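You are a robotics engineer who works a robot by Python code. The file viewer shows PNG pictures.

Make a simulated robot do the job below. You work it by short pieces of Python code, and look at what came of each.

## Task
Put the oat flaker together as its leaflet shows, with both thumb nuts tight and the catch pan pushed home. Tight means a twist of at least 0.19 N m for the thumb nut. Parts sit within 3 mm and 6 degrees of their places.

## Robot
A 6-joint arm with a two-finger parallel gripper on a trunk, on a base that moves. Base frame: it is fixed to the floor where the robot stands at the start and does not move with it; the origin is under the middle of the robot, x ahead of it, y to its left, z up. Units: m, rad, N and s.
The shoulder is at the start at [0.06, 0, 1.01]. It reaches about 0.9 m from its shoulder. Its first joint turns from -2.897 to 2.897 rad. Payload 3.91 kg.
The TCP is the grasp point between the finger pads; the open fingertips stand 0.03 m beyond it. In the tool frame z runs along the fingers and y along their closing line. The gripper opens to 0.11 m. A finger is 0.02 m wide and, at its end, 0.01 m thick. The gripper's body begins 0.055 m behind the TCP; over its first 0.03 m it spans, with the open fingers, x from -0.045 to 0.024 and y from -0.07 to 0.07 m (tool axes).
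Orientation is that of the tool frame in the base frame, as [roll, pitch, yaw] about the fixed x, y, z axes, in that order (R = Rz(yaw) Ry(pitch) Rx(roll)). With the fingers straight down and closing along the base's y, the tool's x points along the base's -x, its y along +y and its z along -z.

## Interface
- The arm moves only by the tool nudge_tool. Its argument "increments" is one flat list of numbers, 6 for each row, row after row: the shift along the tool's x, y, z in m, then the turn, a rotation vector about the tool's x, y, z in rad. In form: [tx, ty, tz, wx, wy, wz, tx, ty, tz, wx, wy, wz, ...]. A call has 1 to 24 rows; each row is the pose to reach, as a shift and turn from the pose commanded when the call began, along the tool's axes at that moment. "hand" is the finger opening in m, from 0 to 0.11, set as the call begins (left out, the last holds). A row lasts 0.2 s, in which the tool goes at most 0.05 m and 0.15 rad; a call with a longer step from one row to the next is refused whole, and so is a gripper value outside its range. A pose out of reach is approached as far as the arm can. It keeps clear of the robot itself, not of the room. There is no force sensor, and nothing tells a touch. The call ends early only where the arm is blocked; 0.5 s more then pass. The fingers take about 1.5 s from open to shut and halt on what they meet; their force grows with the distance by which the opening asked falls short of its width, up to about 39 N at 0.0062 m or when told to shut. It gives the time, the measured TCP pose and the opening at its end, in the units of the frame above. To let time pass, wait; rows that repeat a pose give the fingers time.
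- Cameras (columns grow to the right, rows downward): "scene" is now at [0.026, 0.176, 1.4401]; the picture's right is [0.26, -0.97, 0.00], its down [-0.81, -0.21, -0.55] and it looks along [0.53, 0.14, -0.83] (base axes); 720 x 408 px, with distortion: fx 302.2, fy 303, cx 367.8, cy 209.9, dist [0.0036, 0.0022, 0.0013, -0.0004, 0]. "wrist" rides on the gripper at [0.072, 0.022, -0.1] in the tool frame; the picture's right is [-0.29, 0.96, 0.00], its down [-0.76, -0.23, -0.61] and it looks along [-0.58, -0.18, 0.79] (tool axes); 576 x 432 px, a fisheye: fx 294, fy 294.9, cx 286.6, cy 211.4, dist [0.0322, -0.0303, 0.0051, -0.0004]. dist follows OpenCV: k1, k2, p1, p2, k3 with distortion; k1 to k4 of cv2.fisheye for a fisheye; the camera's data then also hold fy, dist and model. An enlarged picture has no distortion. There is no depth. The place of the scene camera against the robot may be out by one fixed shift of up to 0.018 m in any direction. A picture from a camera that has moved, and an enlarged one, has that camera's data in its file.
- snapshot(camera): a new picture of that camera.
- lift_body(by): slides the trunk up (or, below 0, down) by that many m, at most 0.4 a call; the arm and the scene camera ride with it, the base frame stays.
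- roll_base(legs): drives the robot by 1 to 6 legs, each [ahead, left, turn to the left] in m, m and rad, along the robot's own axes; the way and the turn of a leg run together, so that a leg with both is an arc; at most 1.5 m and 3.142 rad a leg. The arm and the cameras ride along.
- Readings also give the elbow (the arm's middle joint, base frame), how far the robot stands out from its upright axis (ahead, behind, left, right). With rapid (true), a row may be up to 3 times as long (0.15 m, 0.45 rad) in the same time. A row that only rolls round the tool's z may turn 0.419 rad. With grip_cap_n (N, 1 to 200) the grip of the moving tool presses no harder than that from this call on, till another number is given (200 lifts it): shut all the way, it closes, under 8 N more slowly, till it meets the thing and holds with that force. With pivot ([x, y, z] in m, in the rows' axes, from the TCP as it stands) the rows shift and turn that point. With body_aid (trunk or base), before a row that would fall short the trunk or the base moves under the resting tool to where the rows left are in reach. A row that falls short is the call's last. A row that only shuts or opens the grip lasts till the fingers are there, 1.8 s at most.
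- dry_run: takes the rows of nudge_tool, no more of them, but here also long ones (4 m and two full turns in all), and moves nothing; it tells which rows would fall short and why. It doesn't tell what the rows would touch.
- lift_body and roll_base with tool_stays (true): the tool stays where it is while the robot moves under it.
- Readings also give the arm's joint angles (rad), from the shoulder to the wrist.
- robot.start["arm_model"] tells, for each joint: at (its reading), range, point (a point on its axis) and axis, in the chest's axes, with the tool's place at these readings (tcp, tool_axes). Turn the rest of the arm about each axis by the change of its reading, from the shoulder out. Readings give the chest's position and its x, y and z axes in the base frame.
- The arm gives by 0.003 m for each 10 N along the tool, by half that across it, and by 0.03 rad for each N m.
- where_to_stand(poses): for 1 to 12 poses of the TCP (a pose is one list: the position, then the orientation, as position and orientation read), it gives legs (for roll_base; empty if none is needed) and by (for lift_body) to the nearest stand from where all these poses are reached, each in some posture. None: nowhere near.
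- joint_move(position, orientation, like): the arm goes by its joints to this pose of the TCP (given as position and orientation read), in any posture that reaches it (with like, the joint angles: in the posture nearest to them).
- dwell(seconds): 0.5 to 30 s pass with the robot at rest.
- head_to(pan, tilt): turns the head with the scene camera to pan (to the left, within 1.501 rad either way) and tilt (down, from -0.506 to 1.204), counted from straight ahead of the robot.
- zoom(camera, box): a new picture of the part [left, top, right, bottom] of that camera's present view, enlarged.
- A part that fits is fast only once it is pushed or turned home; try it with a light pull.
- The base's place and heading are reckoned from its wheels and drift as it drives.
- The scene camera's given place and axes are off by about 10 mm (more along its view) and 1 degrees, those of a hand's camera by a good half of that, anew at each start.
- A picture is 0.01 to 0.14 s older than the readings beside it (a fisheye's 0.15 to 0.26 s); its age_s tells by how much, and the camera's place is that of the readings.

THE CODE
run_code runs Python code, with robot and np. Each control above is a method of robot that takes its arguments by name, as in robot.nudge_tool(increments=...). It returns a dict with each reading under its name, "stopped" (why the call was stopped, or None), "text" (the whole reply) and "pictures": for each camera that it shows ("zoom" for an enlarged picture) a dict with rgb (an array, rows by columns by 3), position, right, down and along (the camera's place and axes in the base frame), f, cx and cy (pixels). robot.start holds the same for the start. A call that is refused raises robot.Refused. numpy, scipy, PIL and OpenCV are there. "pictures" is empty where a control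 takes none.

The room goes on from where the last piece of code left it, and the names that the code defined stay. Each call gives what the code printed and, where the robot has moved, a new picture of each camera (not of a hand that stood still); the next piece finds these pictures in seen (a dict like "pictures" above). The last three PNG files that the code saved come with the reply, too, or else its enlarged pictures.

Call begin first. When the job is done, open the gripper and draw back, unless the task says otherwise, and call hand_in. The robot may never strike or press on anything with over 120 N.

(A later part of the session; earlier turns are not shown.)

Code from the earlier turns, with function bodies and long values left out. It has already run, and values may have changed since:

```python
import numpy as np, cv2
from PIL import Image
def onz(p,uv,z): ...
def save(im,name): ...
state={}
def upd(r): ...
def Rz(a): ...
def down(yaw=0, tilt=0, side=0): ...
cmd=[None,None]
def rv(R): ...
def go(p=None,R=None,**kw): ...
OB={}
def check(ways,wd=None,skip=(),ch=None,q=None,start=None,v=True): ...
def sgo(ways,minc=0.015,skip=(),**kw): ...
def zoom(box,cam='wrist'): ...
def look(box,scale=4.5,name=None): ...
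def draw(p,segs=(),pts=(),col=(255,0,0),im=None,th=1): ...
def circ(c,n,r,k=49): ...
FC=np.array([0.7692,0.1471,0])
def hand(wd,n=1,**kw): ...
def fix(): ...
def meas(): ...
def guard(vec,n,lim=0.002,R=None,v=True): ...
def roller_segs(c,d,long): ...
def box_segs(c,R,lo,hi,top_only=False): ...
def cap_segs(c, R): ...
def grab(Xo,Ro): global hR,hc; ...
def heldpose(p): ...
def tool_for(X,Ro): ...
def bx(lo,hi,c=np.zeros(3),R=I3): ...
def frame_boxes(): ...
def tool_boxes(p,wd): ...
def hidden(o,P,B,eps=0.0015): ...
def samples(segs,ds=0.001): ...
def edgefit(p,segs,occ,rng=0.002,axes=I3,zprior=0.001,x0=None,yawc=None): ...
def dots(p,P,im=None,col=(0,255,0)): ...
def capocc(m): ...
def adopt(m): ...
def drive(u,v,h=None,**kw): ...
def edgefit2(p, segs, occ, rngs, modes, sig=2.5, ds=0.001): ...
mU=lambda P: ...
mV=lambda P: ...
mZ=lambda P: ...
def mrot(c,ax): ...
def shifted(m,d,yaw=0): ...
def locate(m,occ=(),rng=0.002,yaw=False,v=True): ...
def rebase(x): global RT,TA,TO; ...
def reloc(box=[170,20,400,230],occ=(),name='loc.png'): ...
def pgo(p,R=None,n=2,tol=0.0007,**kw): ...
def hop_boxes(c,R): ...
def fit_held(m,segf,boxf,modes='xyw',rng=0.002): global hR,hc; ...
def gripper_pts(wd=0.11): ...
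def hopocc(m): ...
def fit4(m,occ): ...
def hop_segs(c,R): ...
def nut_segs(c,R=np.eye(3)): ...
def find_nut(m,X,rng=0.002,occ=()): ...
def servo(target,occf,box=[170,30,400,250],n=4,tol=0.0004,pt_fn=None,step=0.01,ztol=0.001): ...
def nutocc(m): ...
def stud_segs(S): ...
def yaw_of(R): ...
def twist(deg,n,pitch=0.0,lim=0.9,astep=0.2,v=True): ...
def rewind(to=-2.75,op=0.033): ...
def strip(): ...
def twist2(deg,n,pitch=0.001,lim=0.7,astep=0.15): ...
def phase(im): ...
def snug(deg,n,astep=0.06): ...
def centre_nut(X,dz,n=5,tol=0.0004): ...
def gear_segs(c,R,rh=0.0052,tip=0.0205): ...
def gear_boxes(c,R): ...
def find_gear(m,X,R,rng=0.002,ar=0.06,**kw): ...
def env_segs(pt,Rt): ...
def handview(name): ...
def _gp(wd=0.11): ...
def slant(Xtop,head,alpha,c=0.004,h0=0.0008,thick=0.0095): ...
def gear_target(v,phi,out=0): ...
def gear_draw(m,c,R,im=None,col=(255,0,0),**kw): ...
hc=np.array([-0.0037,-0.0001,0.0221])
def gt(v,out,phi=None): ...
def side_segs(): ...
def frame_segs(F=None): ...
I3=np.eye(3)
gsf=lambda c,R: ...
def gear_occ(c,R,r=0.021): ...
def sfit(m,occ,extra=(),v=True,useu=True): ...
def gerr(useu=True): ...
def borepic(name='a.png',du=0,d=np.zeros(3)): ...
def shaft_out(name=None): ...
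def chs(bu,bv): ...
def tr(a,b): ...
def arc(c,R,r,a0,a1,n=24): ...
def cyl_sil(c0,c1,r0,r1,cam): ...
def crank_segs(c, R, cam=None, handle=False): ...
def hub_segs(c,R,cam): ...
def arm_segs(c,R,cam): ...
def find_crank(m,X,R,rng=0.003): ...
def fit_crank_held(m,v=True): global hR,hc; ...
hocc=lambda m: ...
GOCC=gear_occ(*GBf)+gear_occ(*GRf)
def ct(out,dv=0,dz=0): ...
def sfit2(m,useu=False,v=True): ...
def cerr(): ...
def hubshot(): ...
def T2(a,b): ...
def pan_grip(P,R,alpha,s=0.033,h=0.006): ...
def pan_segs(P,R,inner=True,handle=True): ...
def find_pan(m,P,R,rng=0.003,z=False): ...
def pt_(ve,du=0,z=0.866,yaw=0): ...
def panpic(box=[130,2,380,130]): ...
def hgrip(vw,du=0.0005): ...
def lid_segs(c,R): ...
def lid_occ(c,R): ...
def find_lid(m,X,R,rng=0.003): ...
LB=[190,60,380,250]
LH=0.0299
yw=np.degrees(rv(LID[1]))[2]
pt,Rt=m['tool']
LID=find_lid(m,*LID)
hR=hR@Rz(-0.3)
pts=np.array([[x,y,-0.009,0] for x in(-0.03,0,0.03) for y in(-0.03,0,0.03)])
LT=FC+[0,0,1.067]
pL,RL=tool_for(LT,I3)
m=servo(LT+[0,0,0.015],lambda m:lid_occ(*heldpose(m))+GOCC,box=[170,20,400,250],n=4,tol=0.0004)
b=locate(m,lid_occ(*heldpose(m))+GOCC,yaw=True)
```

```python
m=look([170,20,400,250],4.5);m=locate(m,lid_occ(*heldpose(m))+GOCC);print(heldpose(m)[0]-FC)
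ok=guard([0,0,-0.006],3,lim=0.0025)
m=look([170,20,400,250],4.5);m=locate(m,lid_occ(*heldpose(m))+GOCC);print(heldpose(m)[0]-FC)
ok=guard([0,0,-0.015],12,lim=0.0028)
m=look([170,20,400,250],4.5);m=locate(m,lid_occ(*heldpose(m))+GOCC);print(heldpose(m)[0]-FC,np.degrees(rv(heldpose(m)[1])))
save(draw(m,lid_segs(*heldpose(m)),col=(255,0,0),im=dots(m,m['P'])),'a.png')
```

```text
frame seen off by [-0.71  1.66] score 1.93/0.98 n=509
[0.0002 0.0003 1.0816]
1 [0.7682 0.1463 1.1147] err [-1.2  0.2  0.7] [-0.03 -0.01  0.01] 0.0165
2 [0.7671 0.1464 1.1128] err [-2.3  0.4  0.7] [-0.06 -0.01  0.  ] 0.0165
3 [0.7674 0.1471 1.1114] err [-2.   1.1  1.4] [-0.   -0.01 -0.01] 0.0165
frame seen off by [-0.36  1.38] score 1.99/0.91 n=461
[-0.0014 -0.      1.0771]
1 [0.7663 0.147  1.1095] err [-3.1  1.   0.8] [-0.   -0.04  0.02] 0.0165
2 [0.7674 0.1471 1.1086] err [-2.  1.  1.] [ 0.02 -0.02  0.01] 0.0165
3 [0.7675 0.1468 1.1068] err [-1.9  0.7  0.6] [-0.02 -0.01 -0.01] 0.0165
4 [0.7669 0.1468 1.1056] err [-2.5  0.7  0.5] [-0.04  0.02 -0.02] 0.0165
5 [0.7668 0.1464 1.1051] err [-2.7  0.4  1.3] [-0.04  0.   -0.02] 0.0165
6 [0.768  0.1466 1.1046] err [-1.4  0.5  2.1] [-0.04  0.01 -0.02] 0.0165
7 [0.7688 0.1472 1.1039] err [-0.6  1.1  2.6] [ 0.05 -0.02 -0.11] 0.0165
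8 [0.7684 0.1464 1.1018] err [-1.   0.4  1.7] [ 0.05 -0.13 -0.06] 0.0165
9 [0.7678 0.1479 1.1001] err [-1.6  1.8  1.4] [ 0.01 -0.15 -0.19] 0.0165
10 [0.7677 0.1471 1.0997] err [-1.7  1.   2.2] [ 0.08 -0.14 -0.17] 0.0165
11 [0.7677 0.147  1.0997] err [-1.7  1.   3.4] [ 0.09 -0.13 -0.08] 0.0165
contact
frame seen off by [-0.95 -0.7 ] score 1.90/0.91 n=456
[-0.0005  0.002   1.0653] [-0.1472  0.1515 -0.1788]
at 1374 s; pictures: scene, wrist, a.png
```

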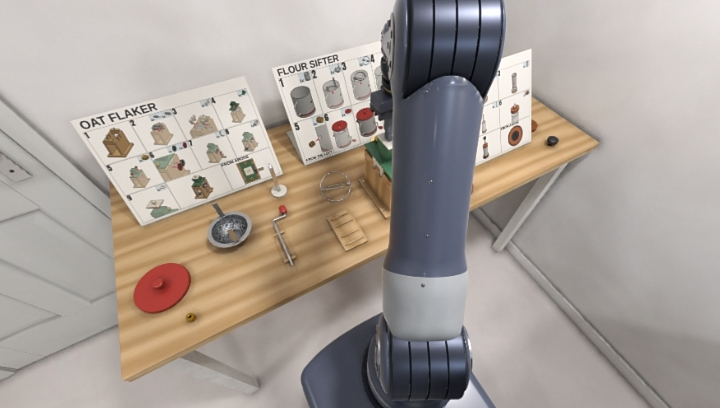

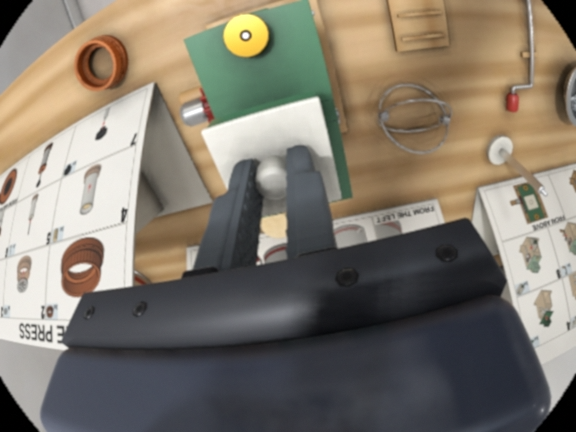

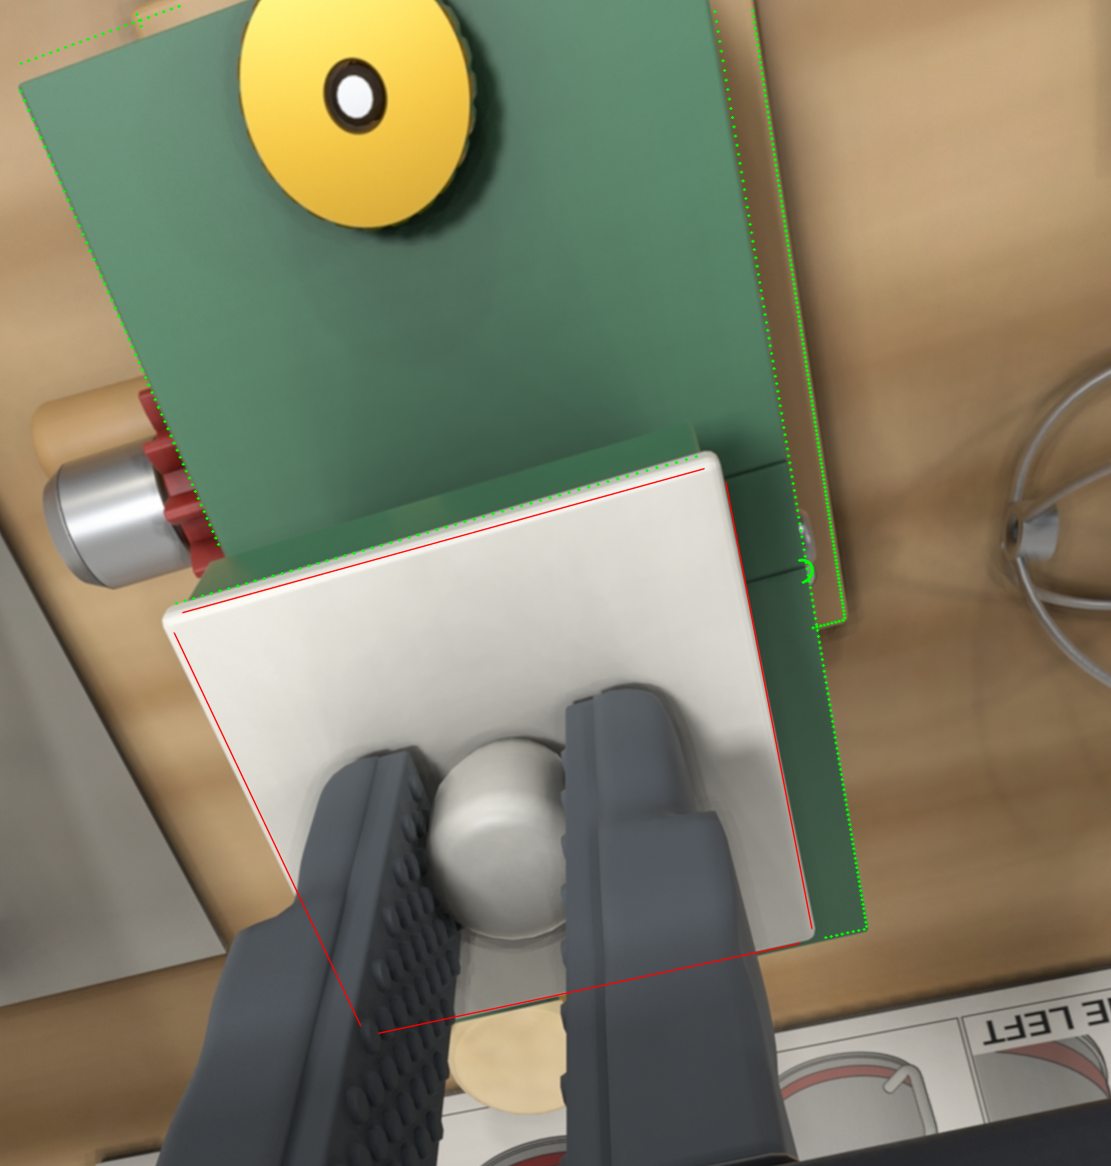

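```python
go(cmd[0]+[-0.001,0.0005,0.0025],step=0.003)
hand(0.04,grip_cap_n=200)
HELDP=np.zeros((0,4))
OB['lid']=(FC+[0,0,1.065],np.array([0.03,0.03,0.002]),I3);OB['lknob']=(FC+[0,0,1.077],np.array([0.009,0.009,0.01]),I3)
go(cmd[0]+[0,0,0.045],step=0.012)
sgo([(np.array([0.775,0.17,1.19]),down(0))],hand=0.11,minc=0.01)
m=look([170,10,400,210],5,'a.png')
a=locate(m,lid_occ(LT,I3)+GOCC,rng=0.003)
LF=find_lid(a,LT,I3);print(LF[0]-FC,np.degrees(rv(LF[1])))
```

```text
at [0.7673 0.1468 1.0994] err mm [-1.1  0.3  0.6] deg [ 0.22 -0.37 -0.18] w 0.0165
width 0.0402
at [0.7659 0.1478 1.1453] err mm [-2.5  1.3  1.5] deg [ 0.5  -0.08  0.33] w 0.0402
clear 0.051 lknob ikerr 0.0000 jmarg 0.49 [ 0.48  0.67  0.    0.96 -0.    1.51 -0.48]
at [0.7716 0.1708 1.1908] err mm [-3.4  0.8  0.8] deg [0.23 0.09 0.27] w 0.11
frame seen off by [-1.15  1.06] score 1.66/0.87 n=409
lid fit [-0.26 -0.06  7.46] 2.79/0.72
[-0.0003 -0.0001  1.067 ] [0.     0.     0.4274]
at 1379 s; pictures: scene, wrist, a.png
```

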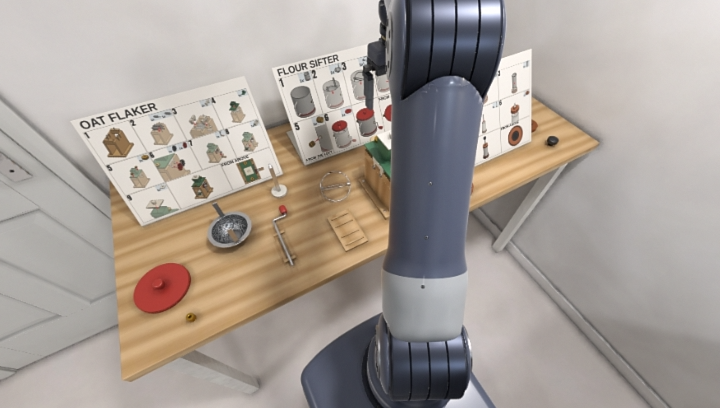

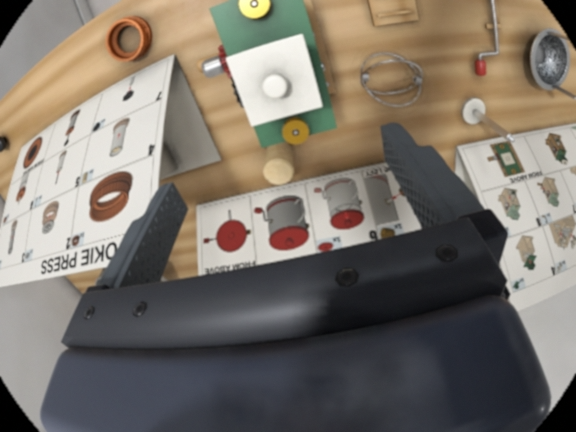

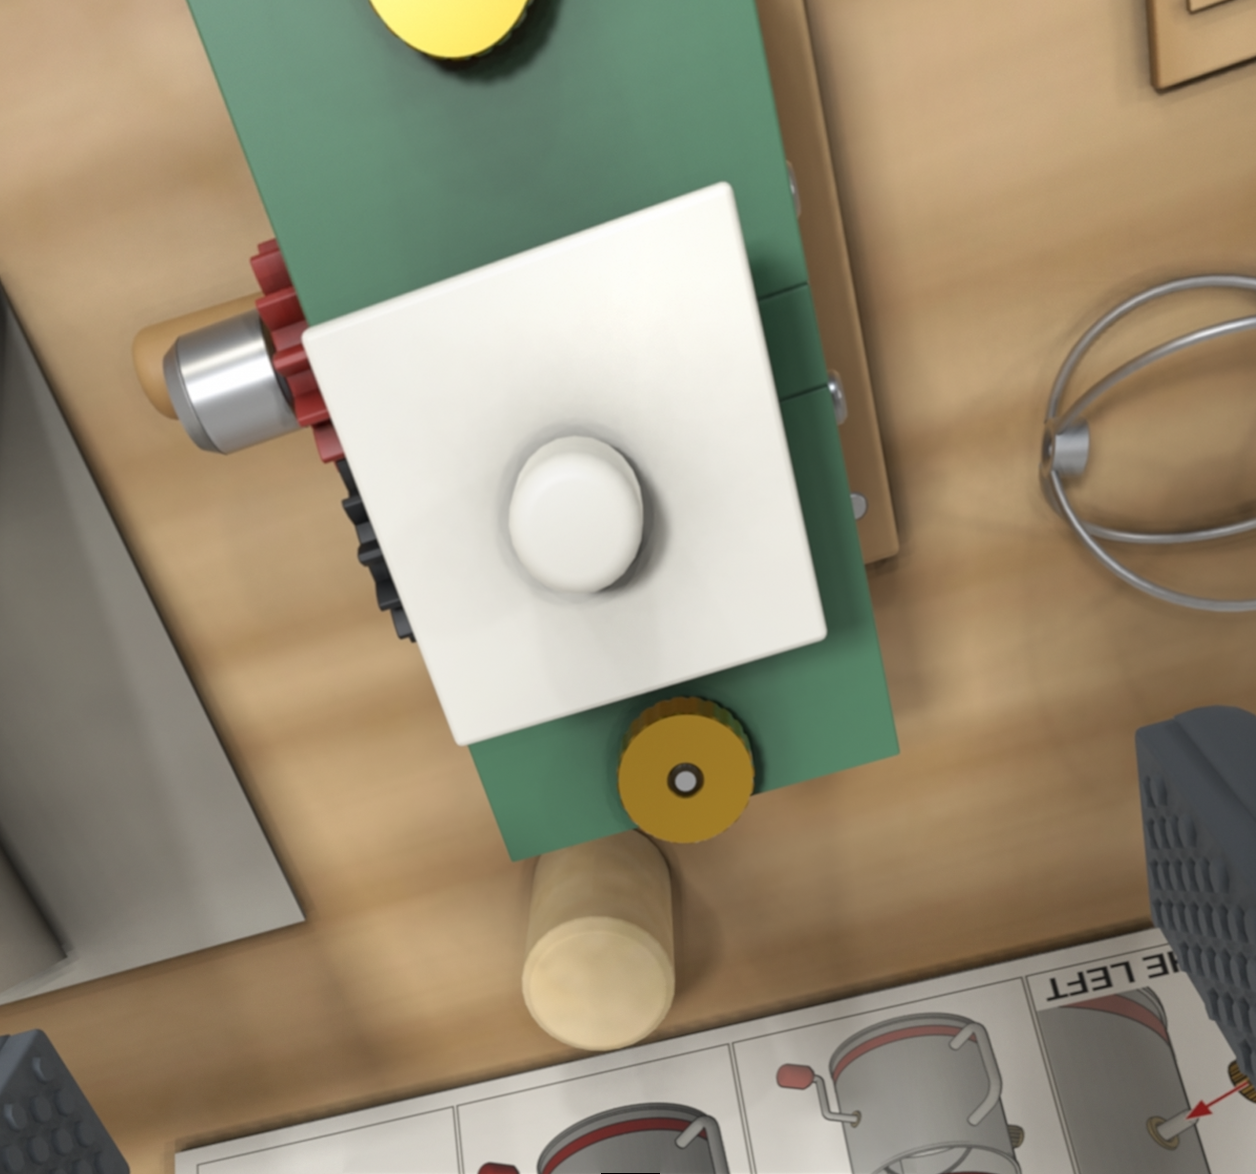

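```python
hand(0.05)
sgo([(np.array([0.85,0.17,1.18]),down(0)),(np.array([0.85,0.16,1.10]),down(0,10))],minc=0.008)
m=look([190,20,380,190],5.5)
a=locate(m,lid_occ(LT,I3)+GOCC,rng=0.003)
save(a['rgb'],'a.png');g1=a
sgo([(np.array([0.84,0.12,1.17]),down(0)),(np.array([0.79,0.05,1.13]),down(0,10))],minc=0.01)
m=look([190,20,380,190],5.5);g2=locate(m,lid_occ(LT,I3)+GOCC,rng=0.003)
save(m['rgb'],'b.png')
L=np.array(Image.open('/workdir/runs/start0/leaflet.png'));print(L.shape)
k=L.shape[1]/1800
save(cv2.resize(L[int(950*k):int(1270*k),int(1280*k):int(1610*k)],None,fx=3.2/k,fy=3.2/k,interpolation=cv2.INTER_CUBIC),'c.png')
```

```text
width 0.05
clear 0.015 lid ikerr 0.0000 jmarg 0.44 [ 0.58  0.91  0.    0.83 -0.09  1.55 -0.56]
at [0.848  0.1598 1.1029] err mm [-2.  -0.2  2.9] deg [ 0.2  -0.03  0.27] w 0.05
frame seen off by [-0.42  0.22] score 2.06/1.02 n=608
clear 0.028 lid ikerr 0.0000 jmarg 0.50 [ 0.59  0.54  0.    1.35 -0.1   1.39 -0.56]
at [0.7898 0.0507 1.1279] err mm [-0.2  0.7 -2.1] deg [ 0.2  -0.15  0.29] w 0.05
frame seen off by [-0.38 -0.02] score 2.08/0.98 n=633
(1300, 1800, 3)
at 1384 s; pictures: scene, wrist, a.png, b.png, c.png
```

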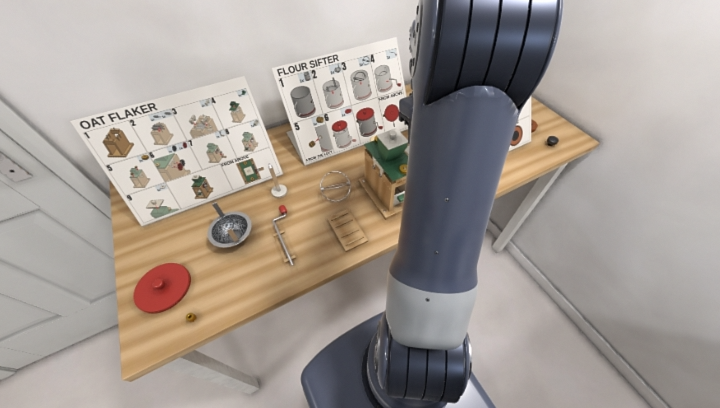

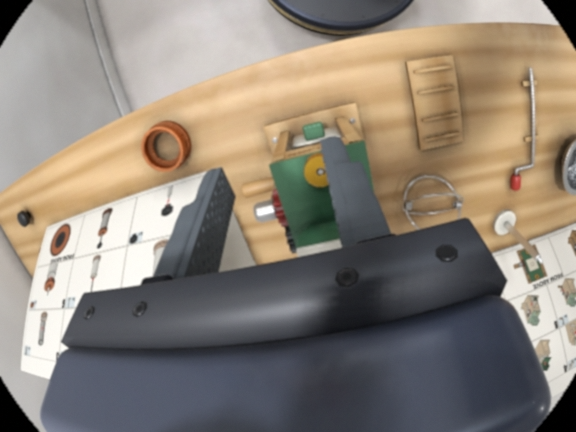

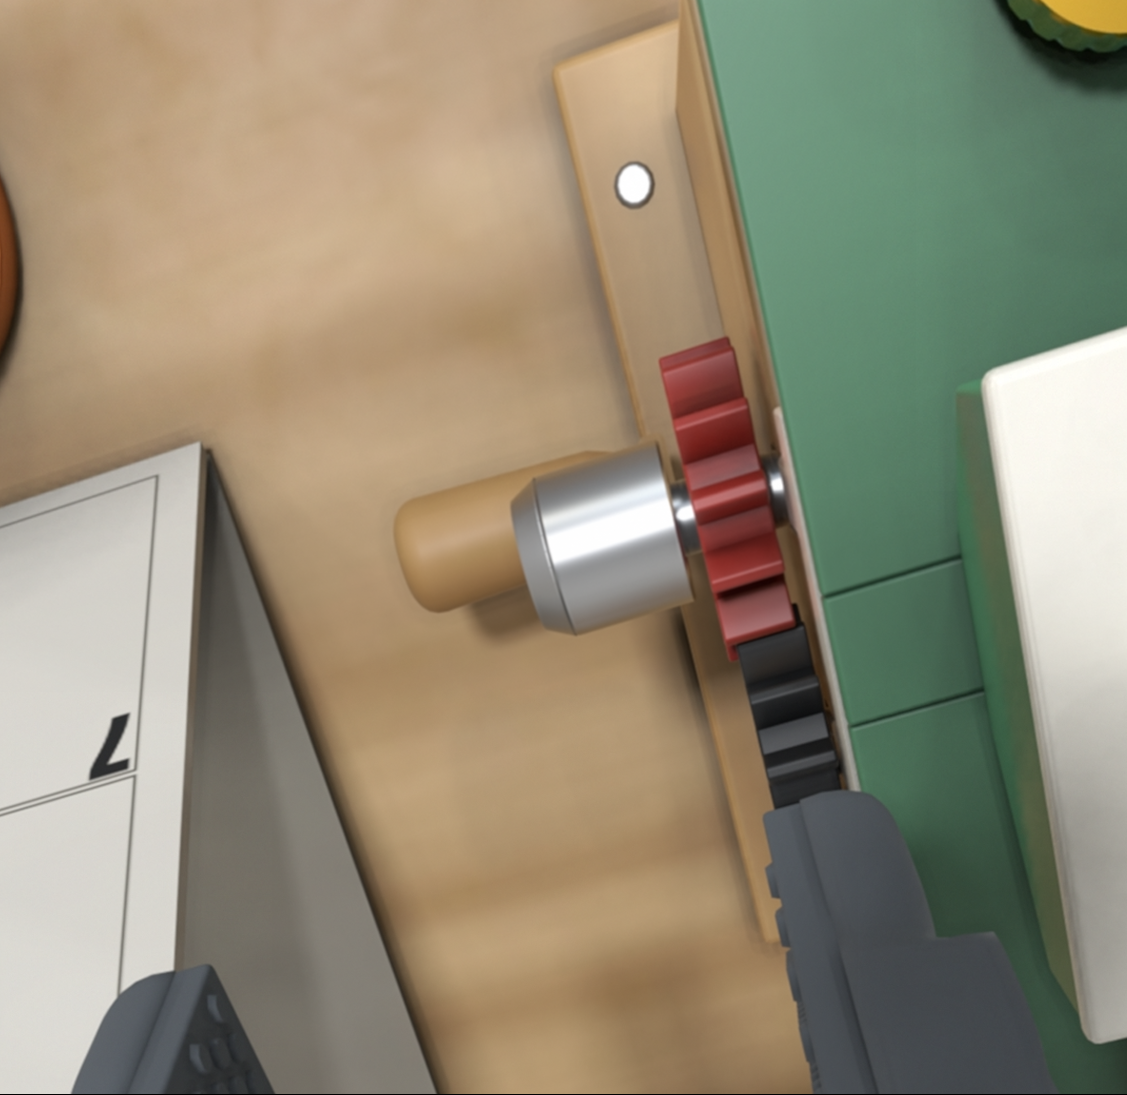

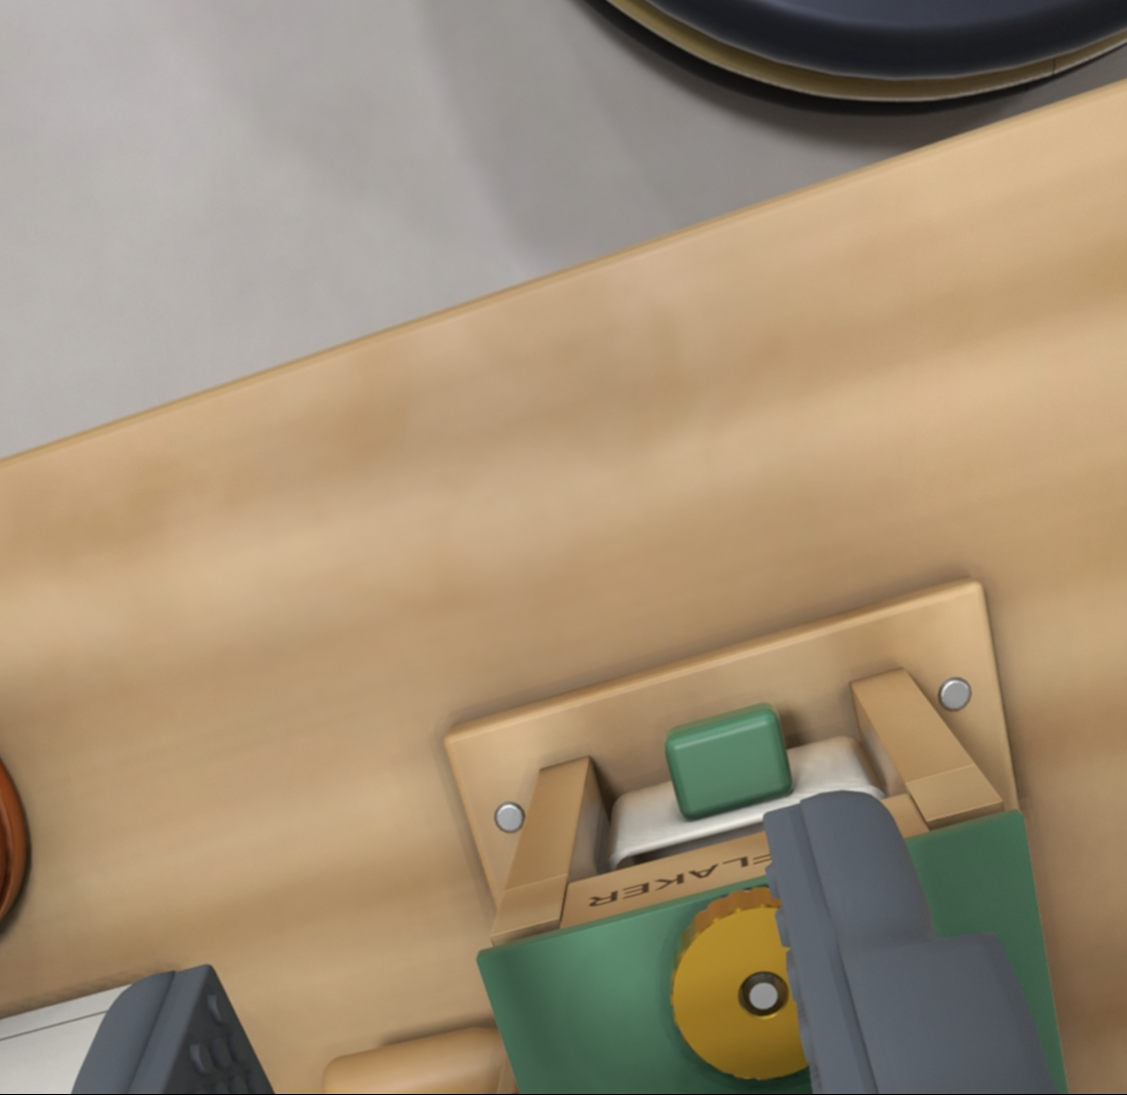

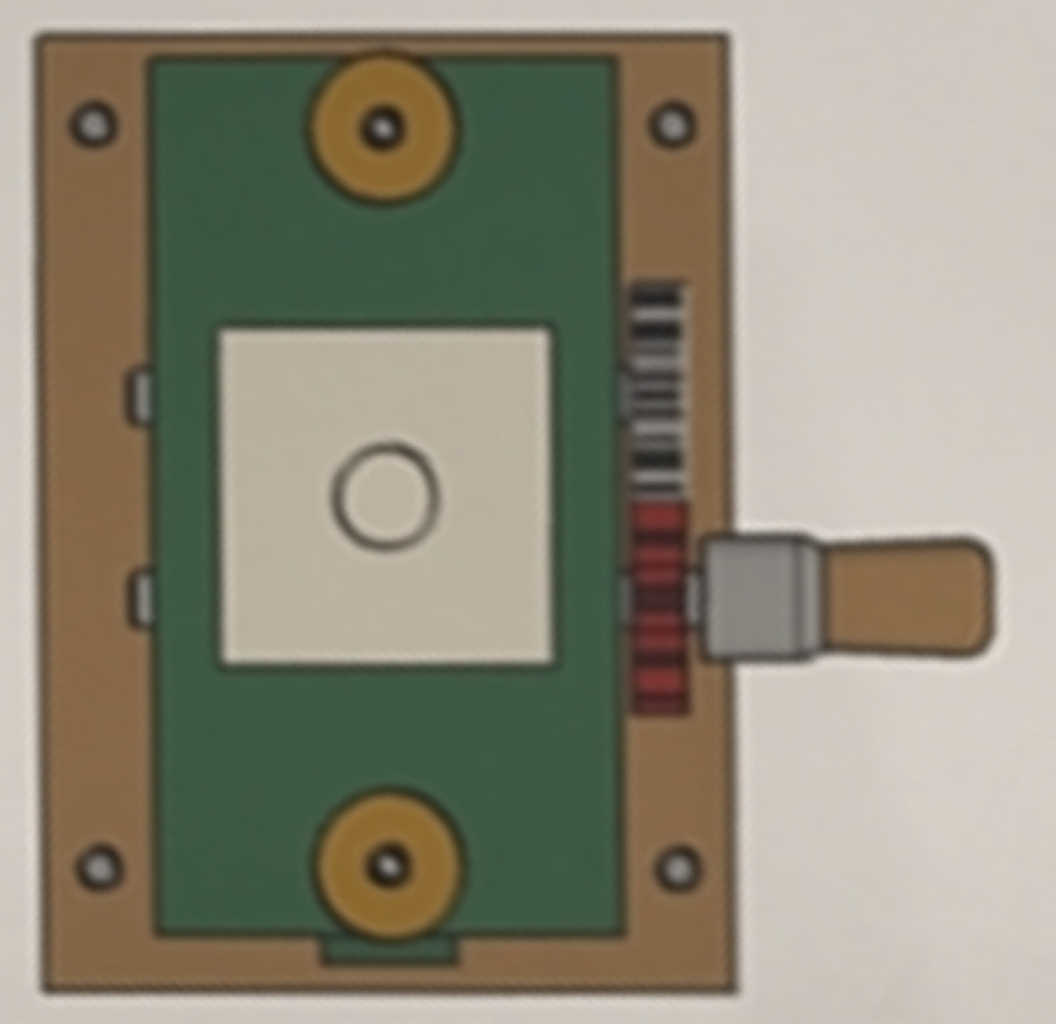

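```python
print('leaflet: gear 0.0434..0.0535, hub 0.056..0.0775, pan handle front -0.083')
print('red outer/inner',onz(g1,[694,506],0.9845)-FC,onz(g1,[764,487],0.9845)-FC)
print('black outer/inner',onz(g1,[765,768],0.9845)-FC,onz(g1,[833,750],0.9845)-FC)
print('hub inner/outer',onz(g1,[673,512],0.9758)-FC,onz(g1,[519,560],0.9738)-FC)
print('pan handle front',onz(g2,[720,716],0.897)-FC,onz(g2,[720,722],0.9035)-FC,'pan wall bottom',onz(g2,[645,789],0.862)-FC,onz(g2,[825,740],0.862)-FC,'frame wall front',onz(g2,[565,762],0.862)-FC,onz(g2,[876,675],0.862)-FC)
# side views: lid seat and nuts from the front, slanted
ways=[(np.array([0.80,-0.03,1.14]),down(0)),(np.array([0.82,-0.04,1.12]),down(-90)),(np.array([0.82,-0.04,1.12]),down(-179)),(np.array([0.80,-0.03,1.06]),down(180,35)),(np.array([0.775,-0.02,1.03]),down(180,65)),(np.array([0.775,-0.02,1.02]),down(180,88))]
for i in(4,5,6):check(ways[:i])
```

```text
leaflet: gear 0.0434..0.0535, hub 0.056..0.0775, pan handle front -0.083
red outer/inner [ 0.0542 -0.0195  0.9845] [ 0.0449 -0.0192  0.9845]
black outer/inner [0.0528 0.0158 0.9845] [0.0432 0.0159 0.9845]
hub inner/outer [ 0.0571 -0.0188  0.9758] [ 0.0792 -0.0185  0.9738]
pan handle front [-0.0011 -0.0813  0.897 ] [-0.0009 -0.0815  0.9035] pan wall bottom [ 0.0201 -0.0629  0.862 ] [-0.0223 -0.0629  0.862 ] frame wall front [ 0.0363 -0.0738  0.862 ] [-0.0361 -0.0739  0.862 ]
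clear 0.076 nutF ikerr 0.0000 jmarg 0.65 [1.05 0.37 0.   2.01 0.94 0.66 1.37]
clear 0.058 nutF ikerr 0.0000 jmarg 0.46 [1.19 0.65 0.   2.2  1.81 1.04 0.31]
clear 0.058 nutF ikerr 0.0000 jmarg 0.46 [1.26 0.99 0.   2.15 1.89 1.54 0.  ]
at 1384 s; pictures: none, as the robot has not moved
```

```python
ways[-1]=(np.array([0.76,-0.02,0.99]),down(180,93))
sgo(ways,minc=0.02)
m=look([190,2,380,190],5.5,'a.png')
z=zoom([355,120,440,225],'scene');save(cv2.resize(z['rgb'],None,fx=2,fy=2,interpolation=cv2.INTER_CUBIC),'b.png')
```

```text
clear 0.057 nutF ikerr 0.0000 jmarg 0.33 [ 1.24  1.18  0.    2.11  1.9   1.67 -0.14]
at [ 0.7603 -0.0192  0.9914] err mm [0.3 0.8 1.4] deg [ 0.08 -0.09  0.03] w 0.05
at 1395 s; pictures: scene, wrist, a.png, b.png
```

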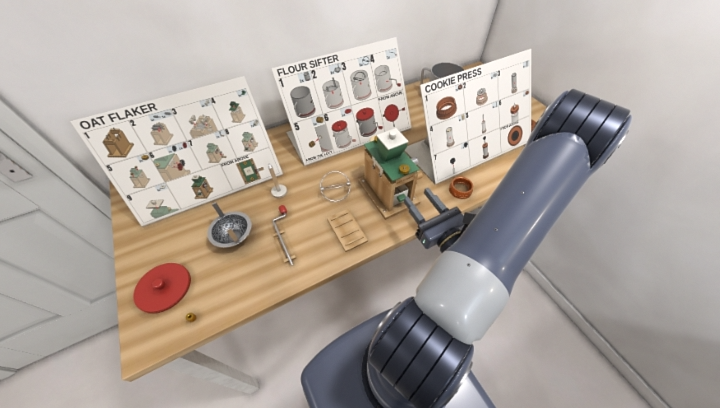

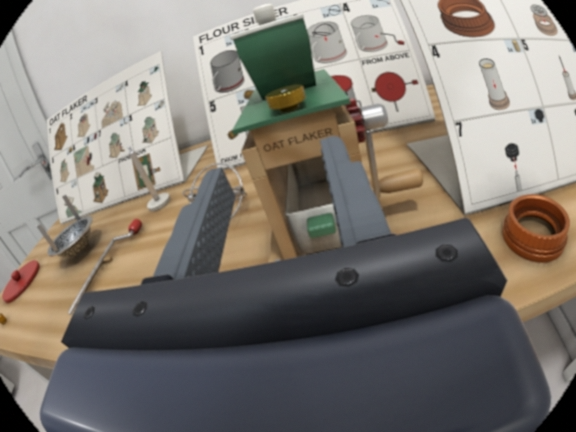

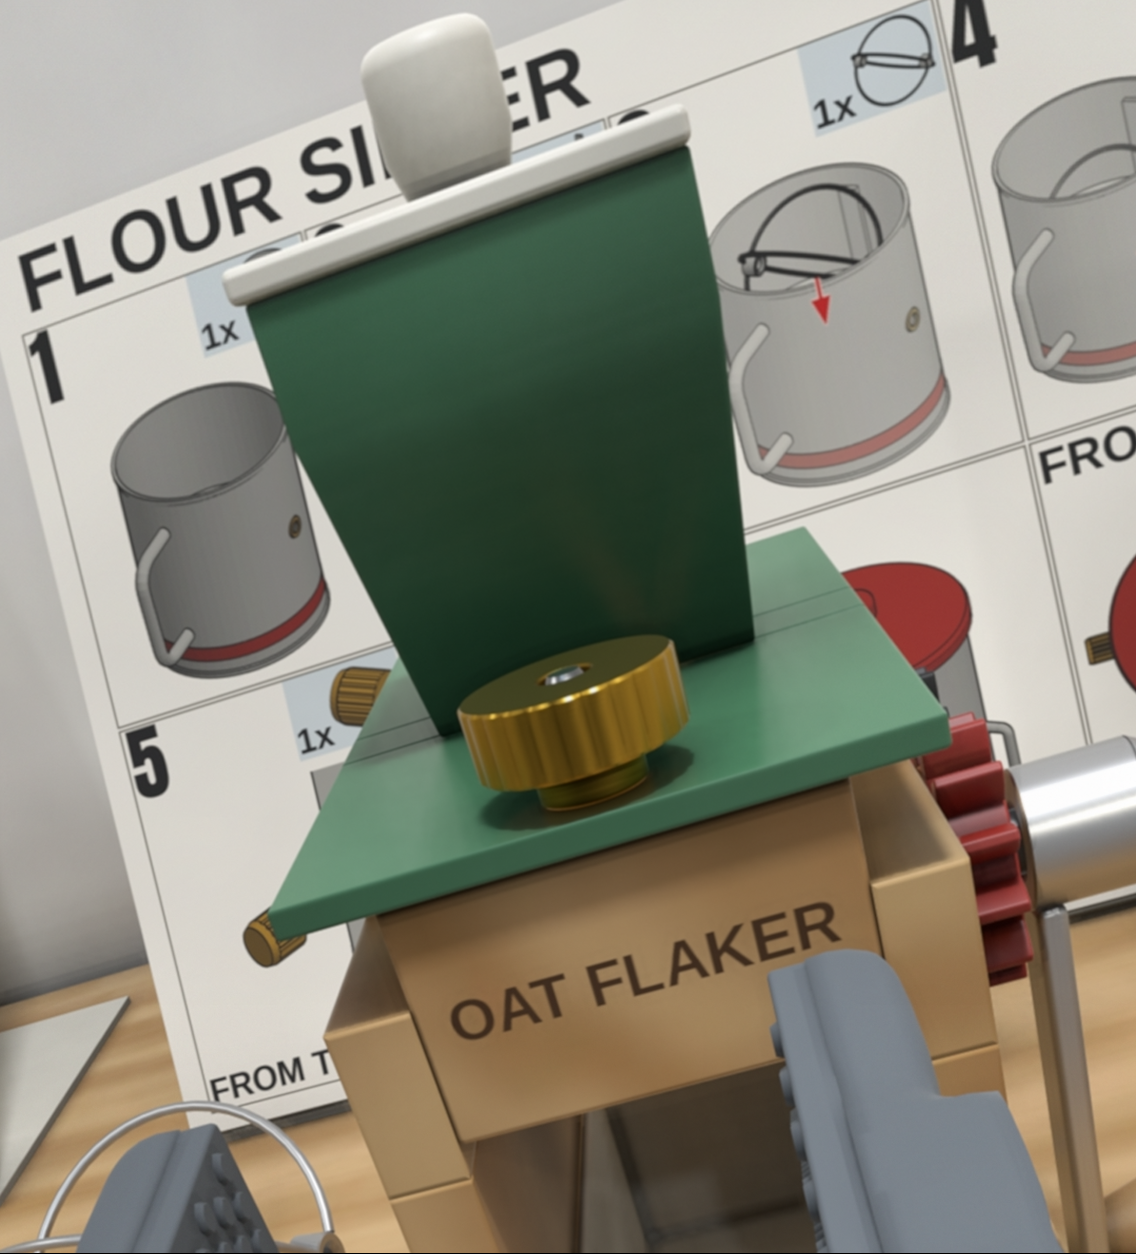

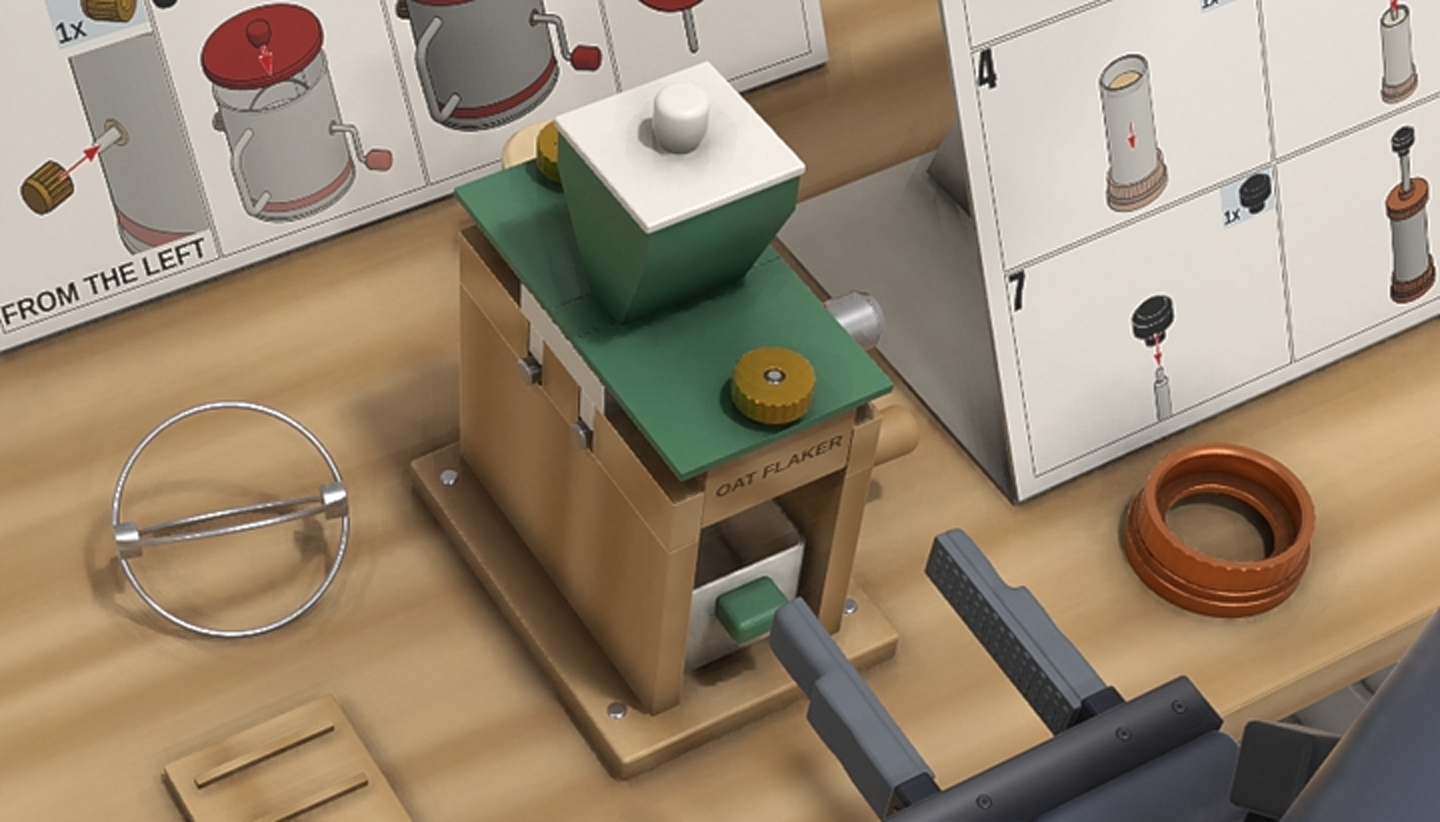

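```python
sgo([(np.array([0.80,-0.05,1.04]),down(180,65)),(np.array([0.85,-0.07,1.12]),down(180,35)),(np.array([0.90,-0.10,1.18]),down(-179)),(np.array([0.92,-0.16,1.20]),down(-90))],minc=0.03,hand=0.11)
upd(robot.dwell(seconds=3))
z=zoom([90,90,620,390],'scene');save(cv2.resize(z['rgb'],None,fx=2,fy=2,interpolation=cv2.INTER_CUBIC),'a.png')
z=zoom([345,125,455,225],'scene');save(cv2.resize(z['rgb'],None,fx=1.6,fy=1.6,interpolation=cv2.INTER_CUBIC),'b.png')
save(cv2.resize(robot.start['pictures']['scene']['rgb'],None,fx=2,fy=2,interpolation=cv2.INTER_CUBIC),'c.png')
print(state['gripper_width'])
```

```text
clear 0.065 nutF ikerr 0.0000 jmarg 0.46 [ 1.22  0.34  0.    1.41 -0.    1.39  0.36]
at [ 0.9187 -0.1583  1.2005] err mm [-1.3  1.7  0.5] deg [0.15 0.29 0.3 ] w 0.1096
0.1096
at 1405 s; pictures: scene, wrist, a.png, b.png, c.png
```

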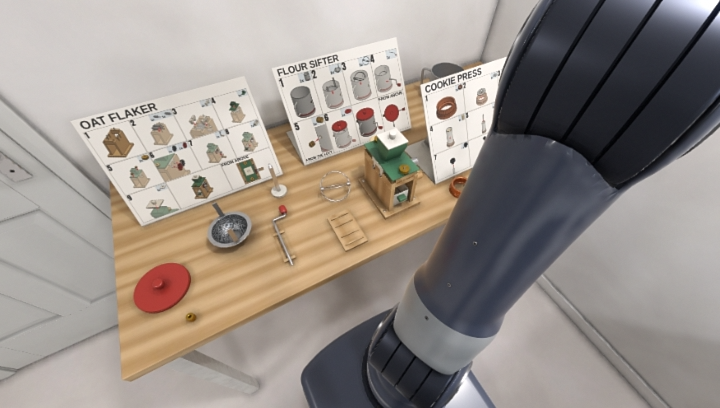

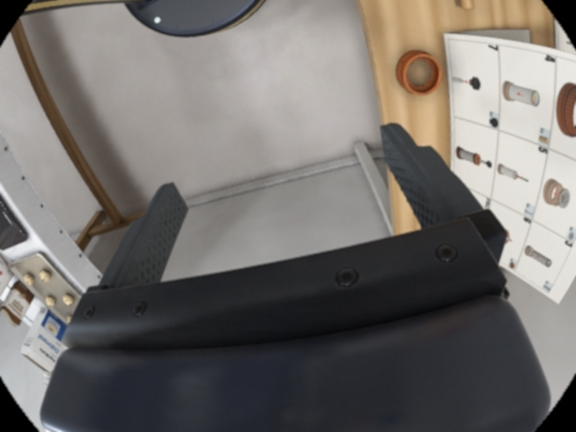

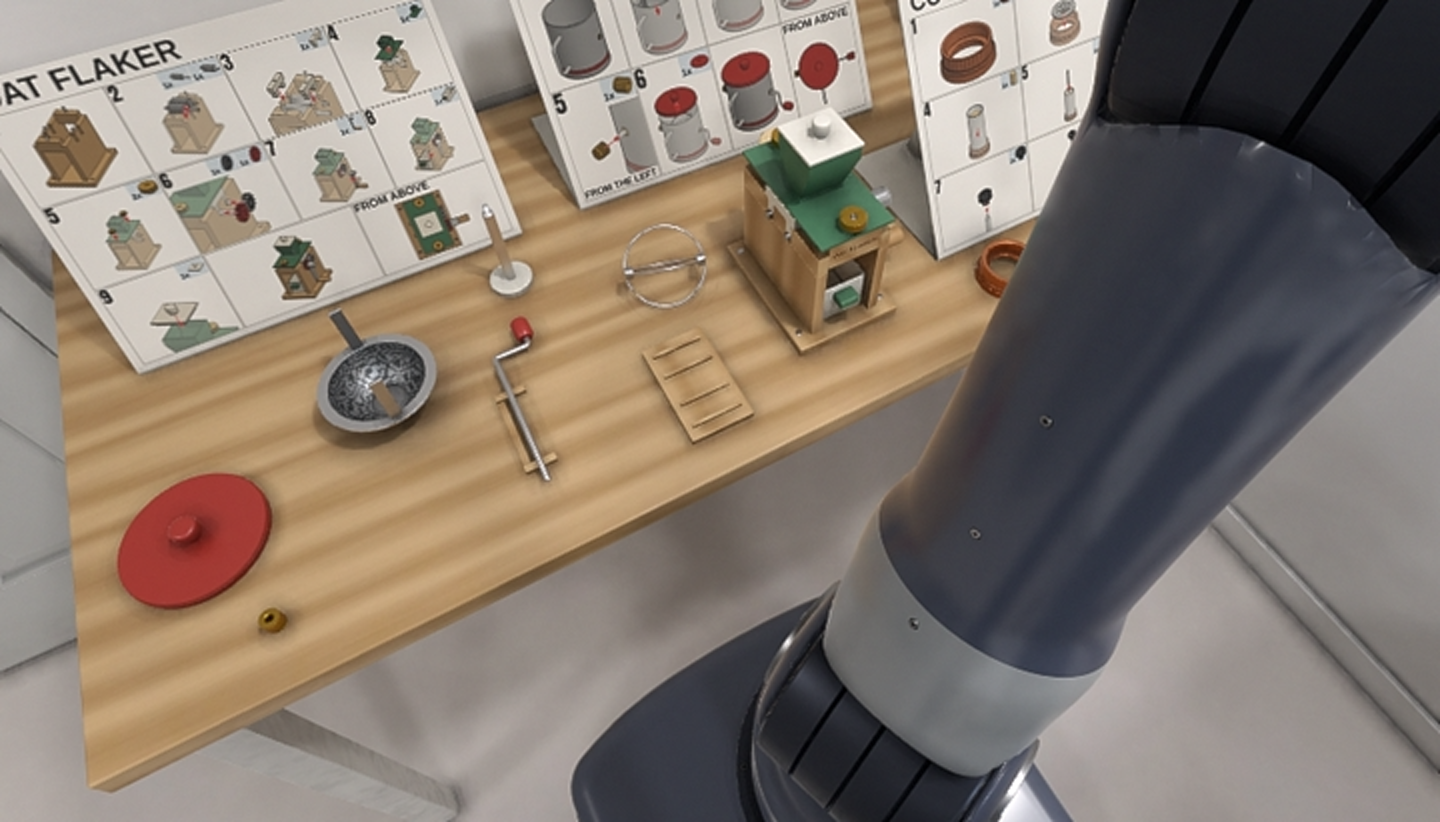

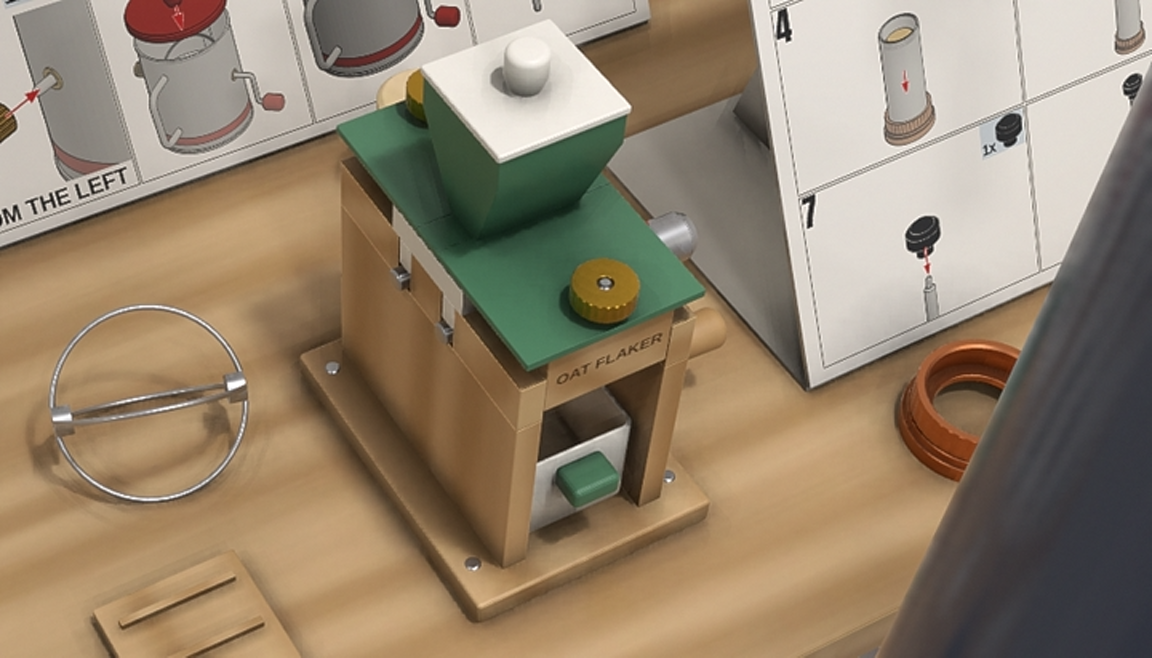

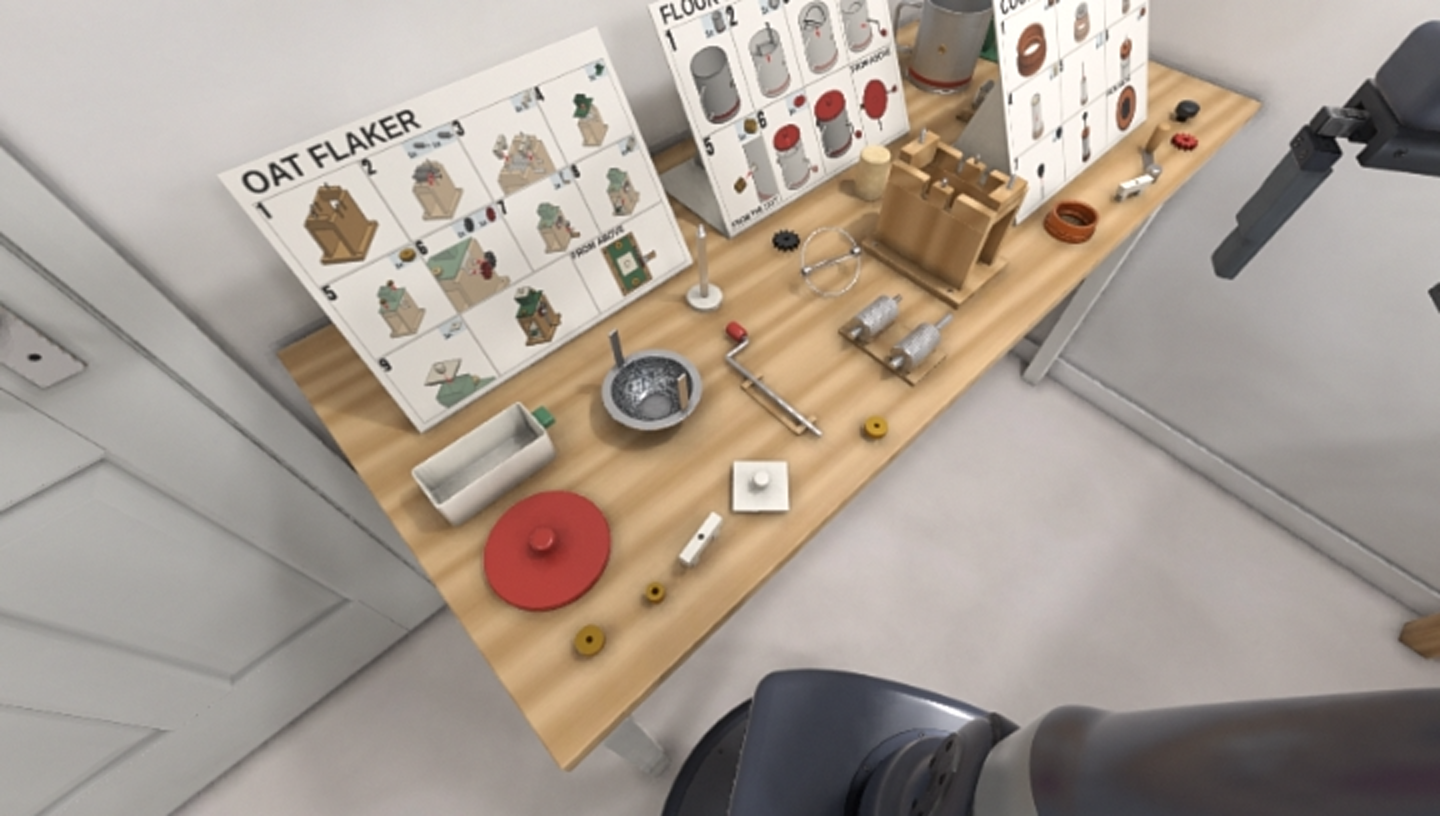

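Request:
hand_in()

```text
Handed in.
```

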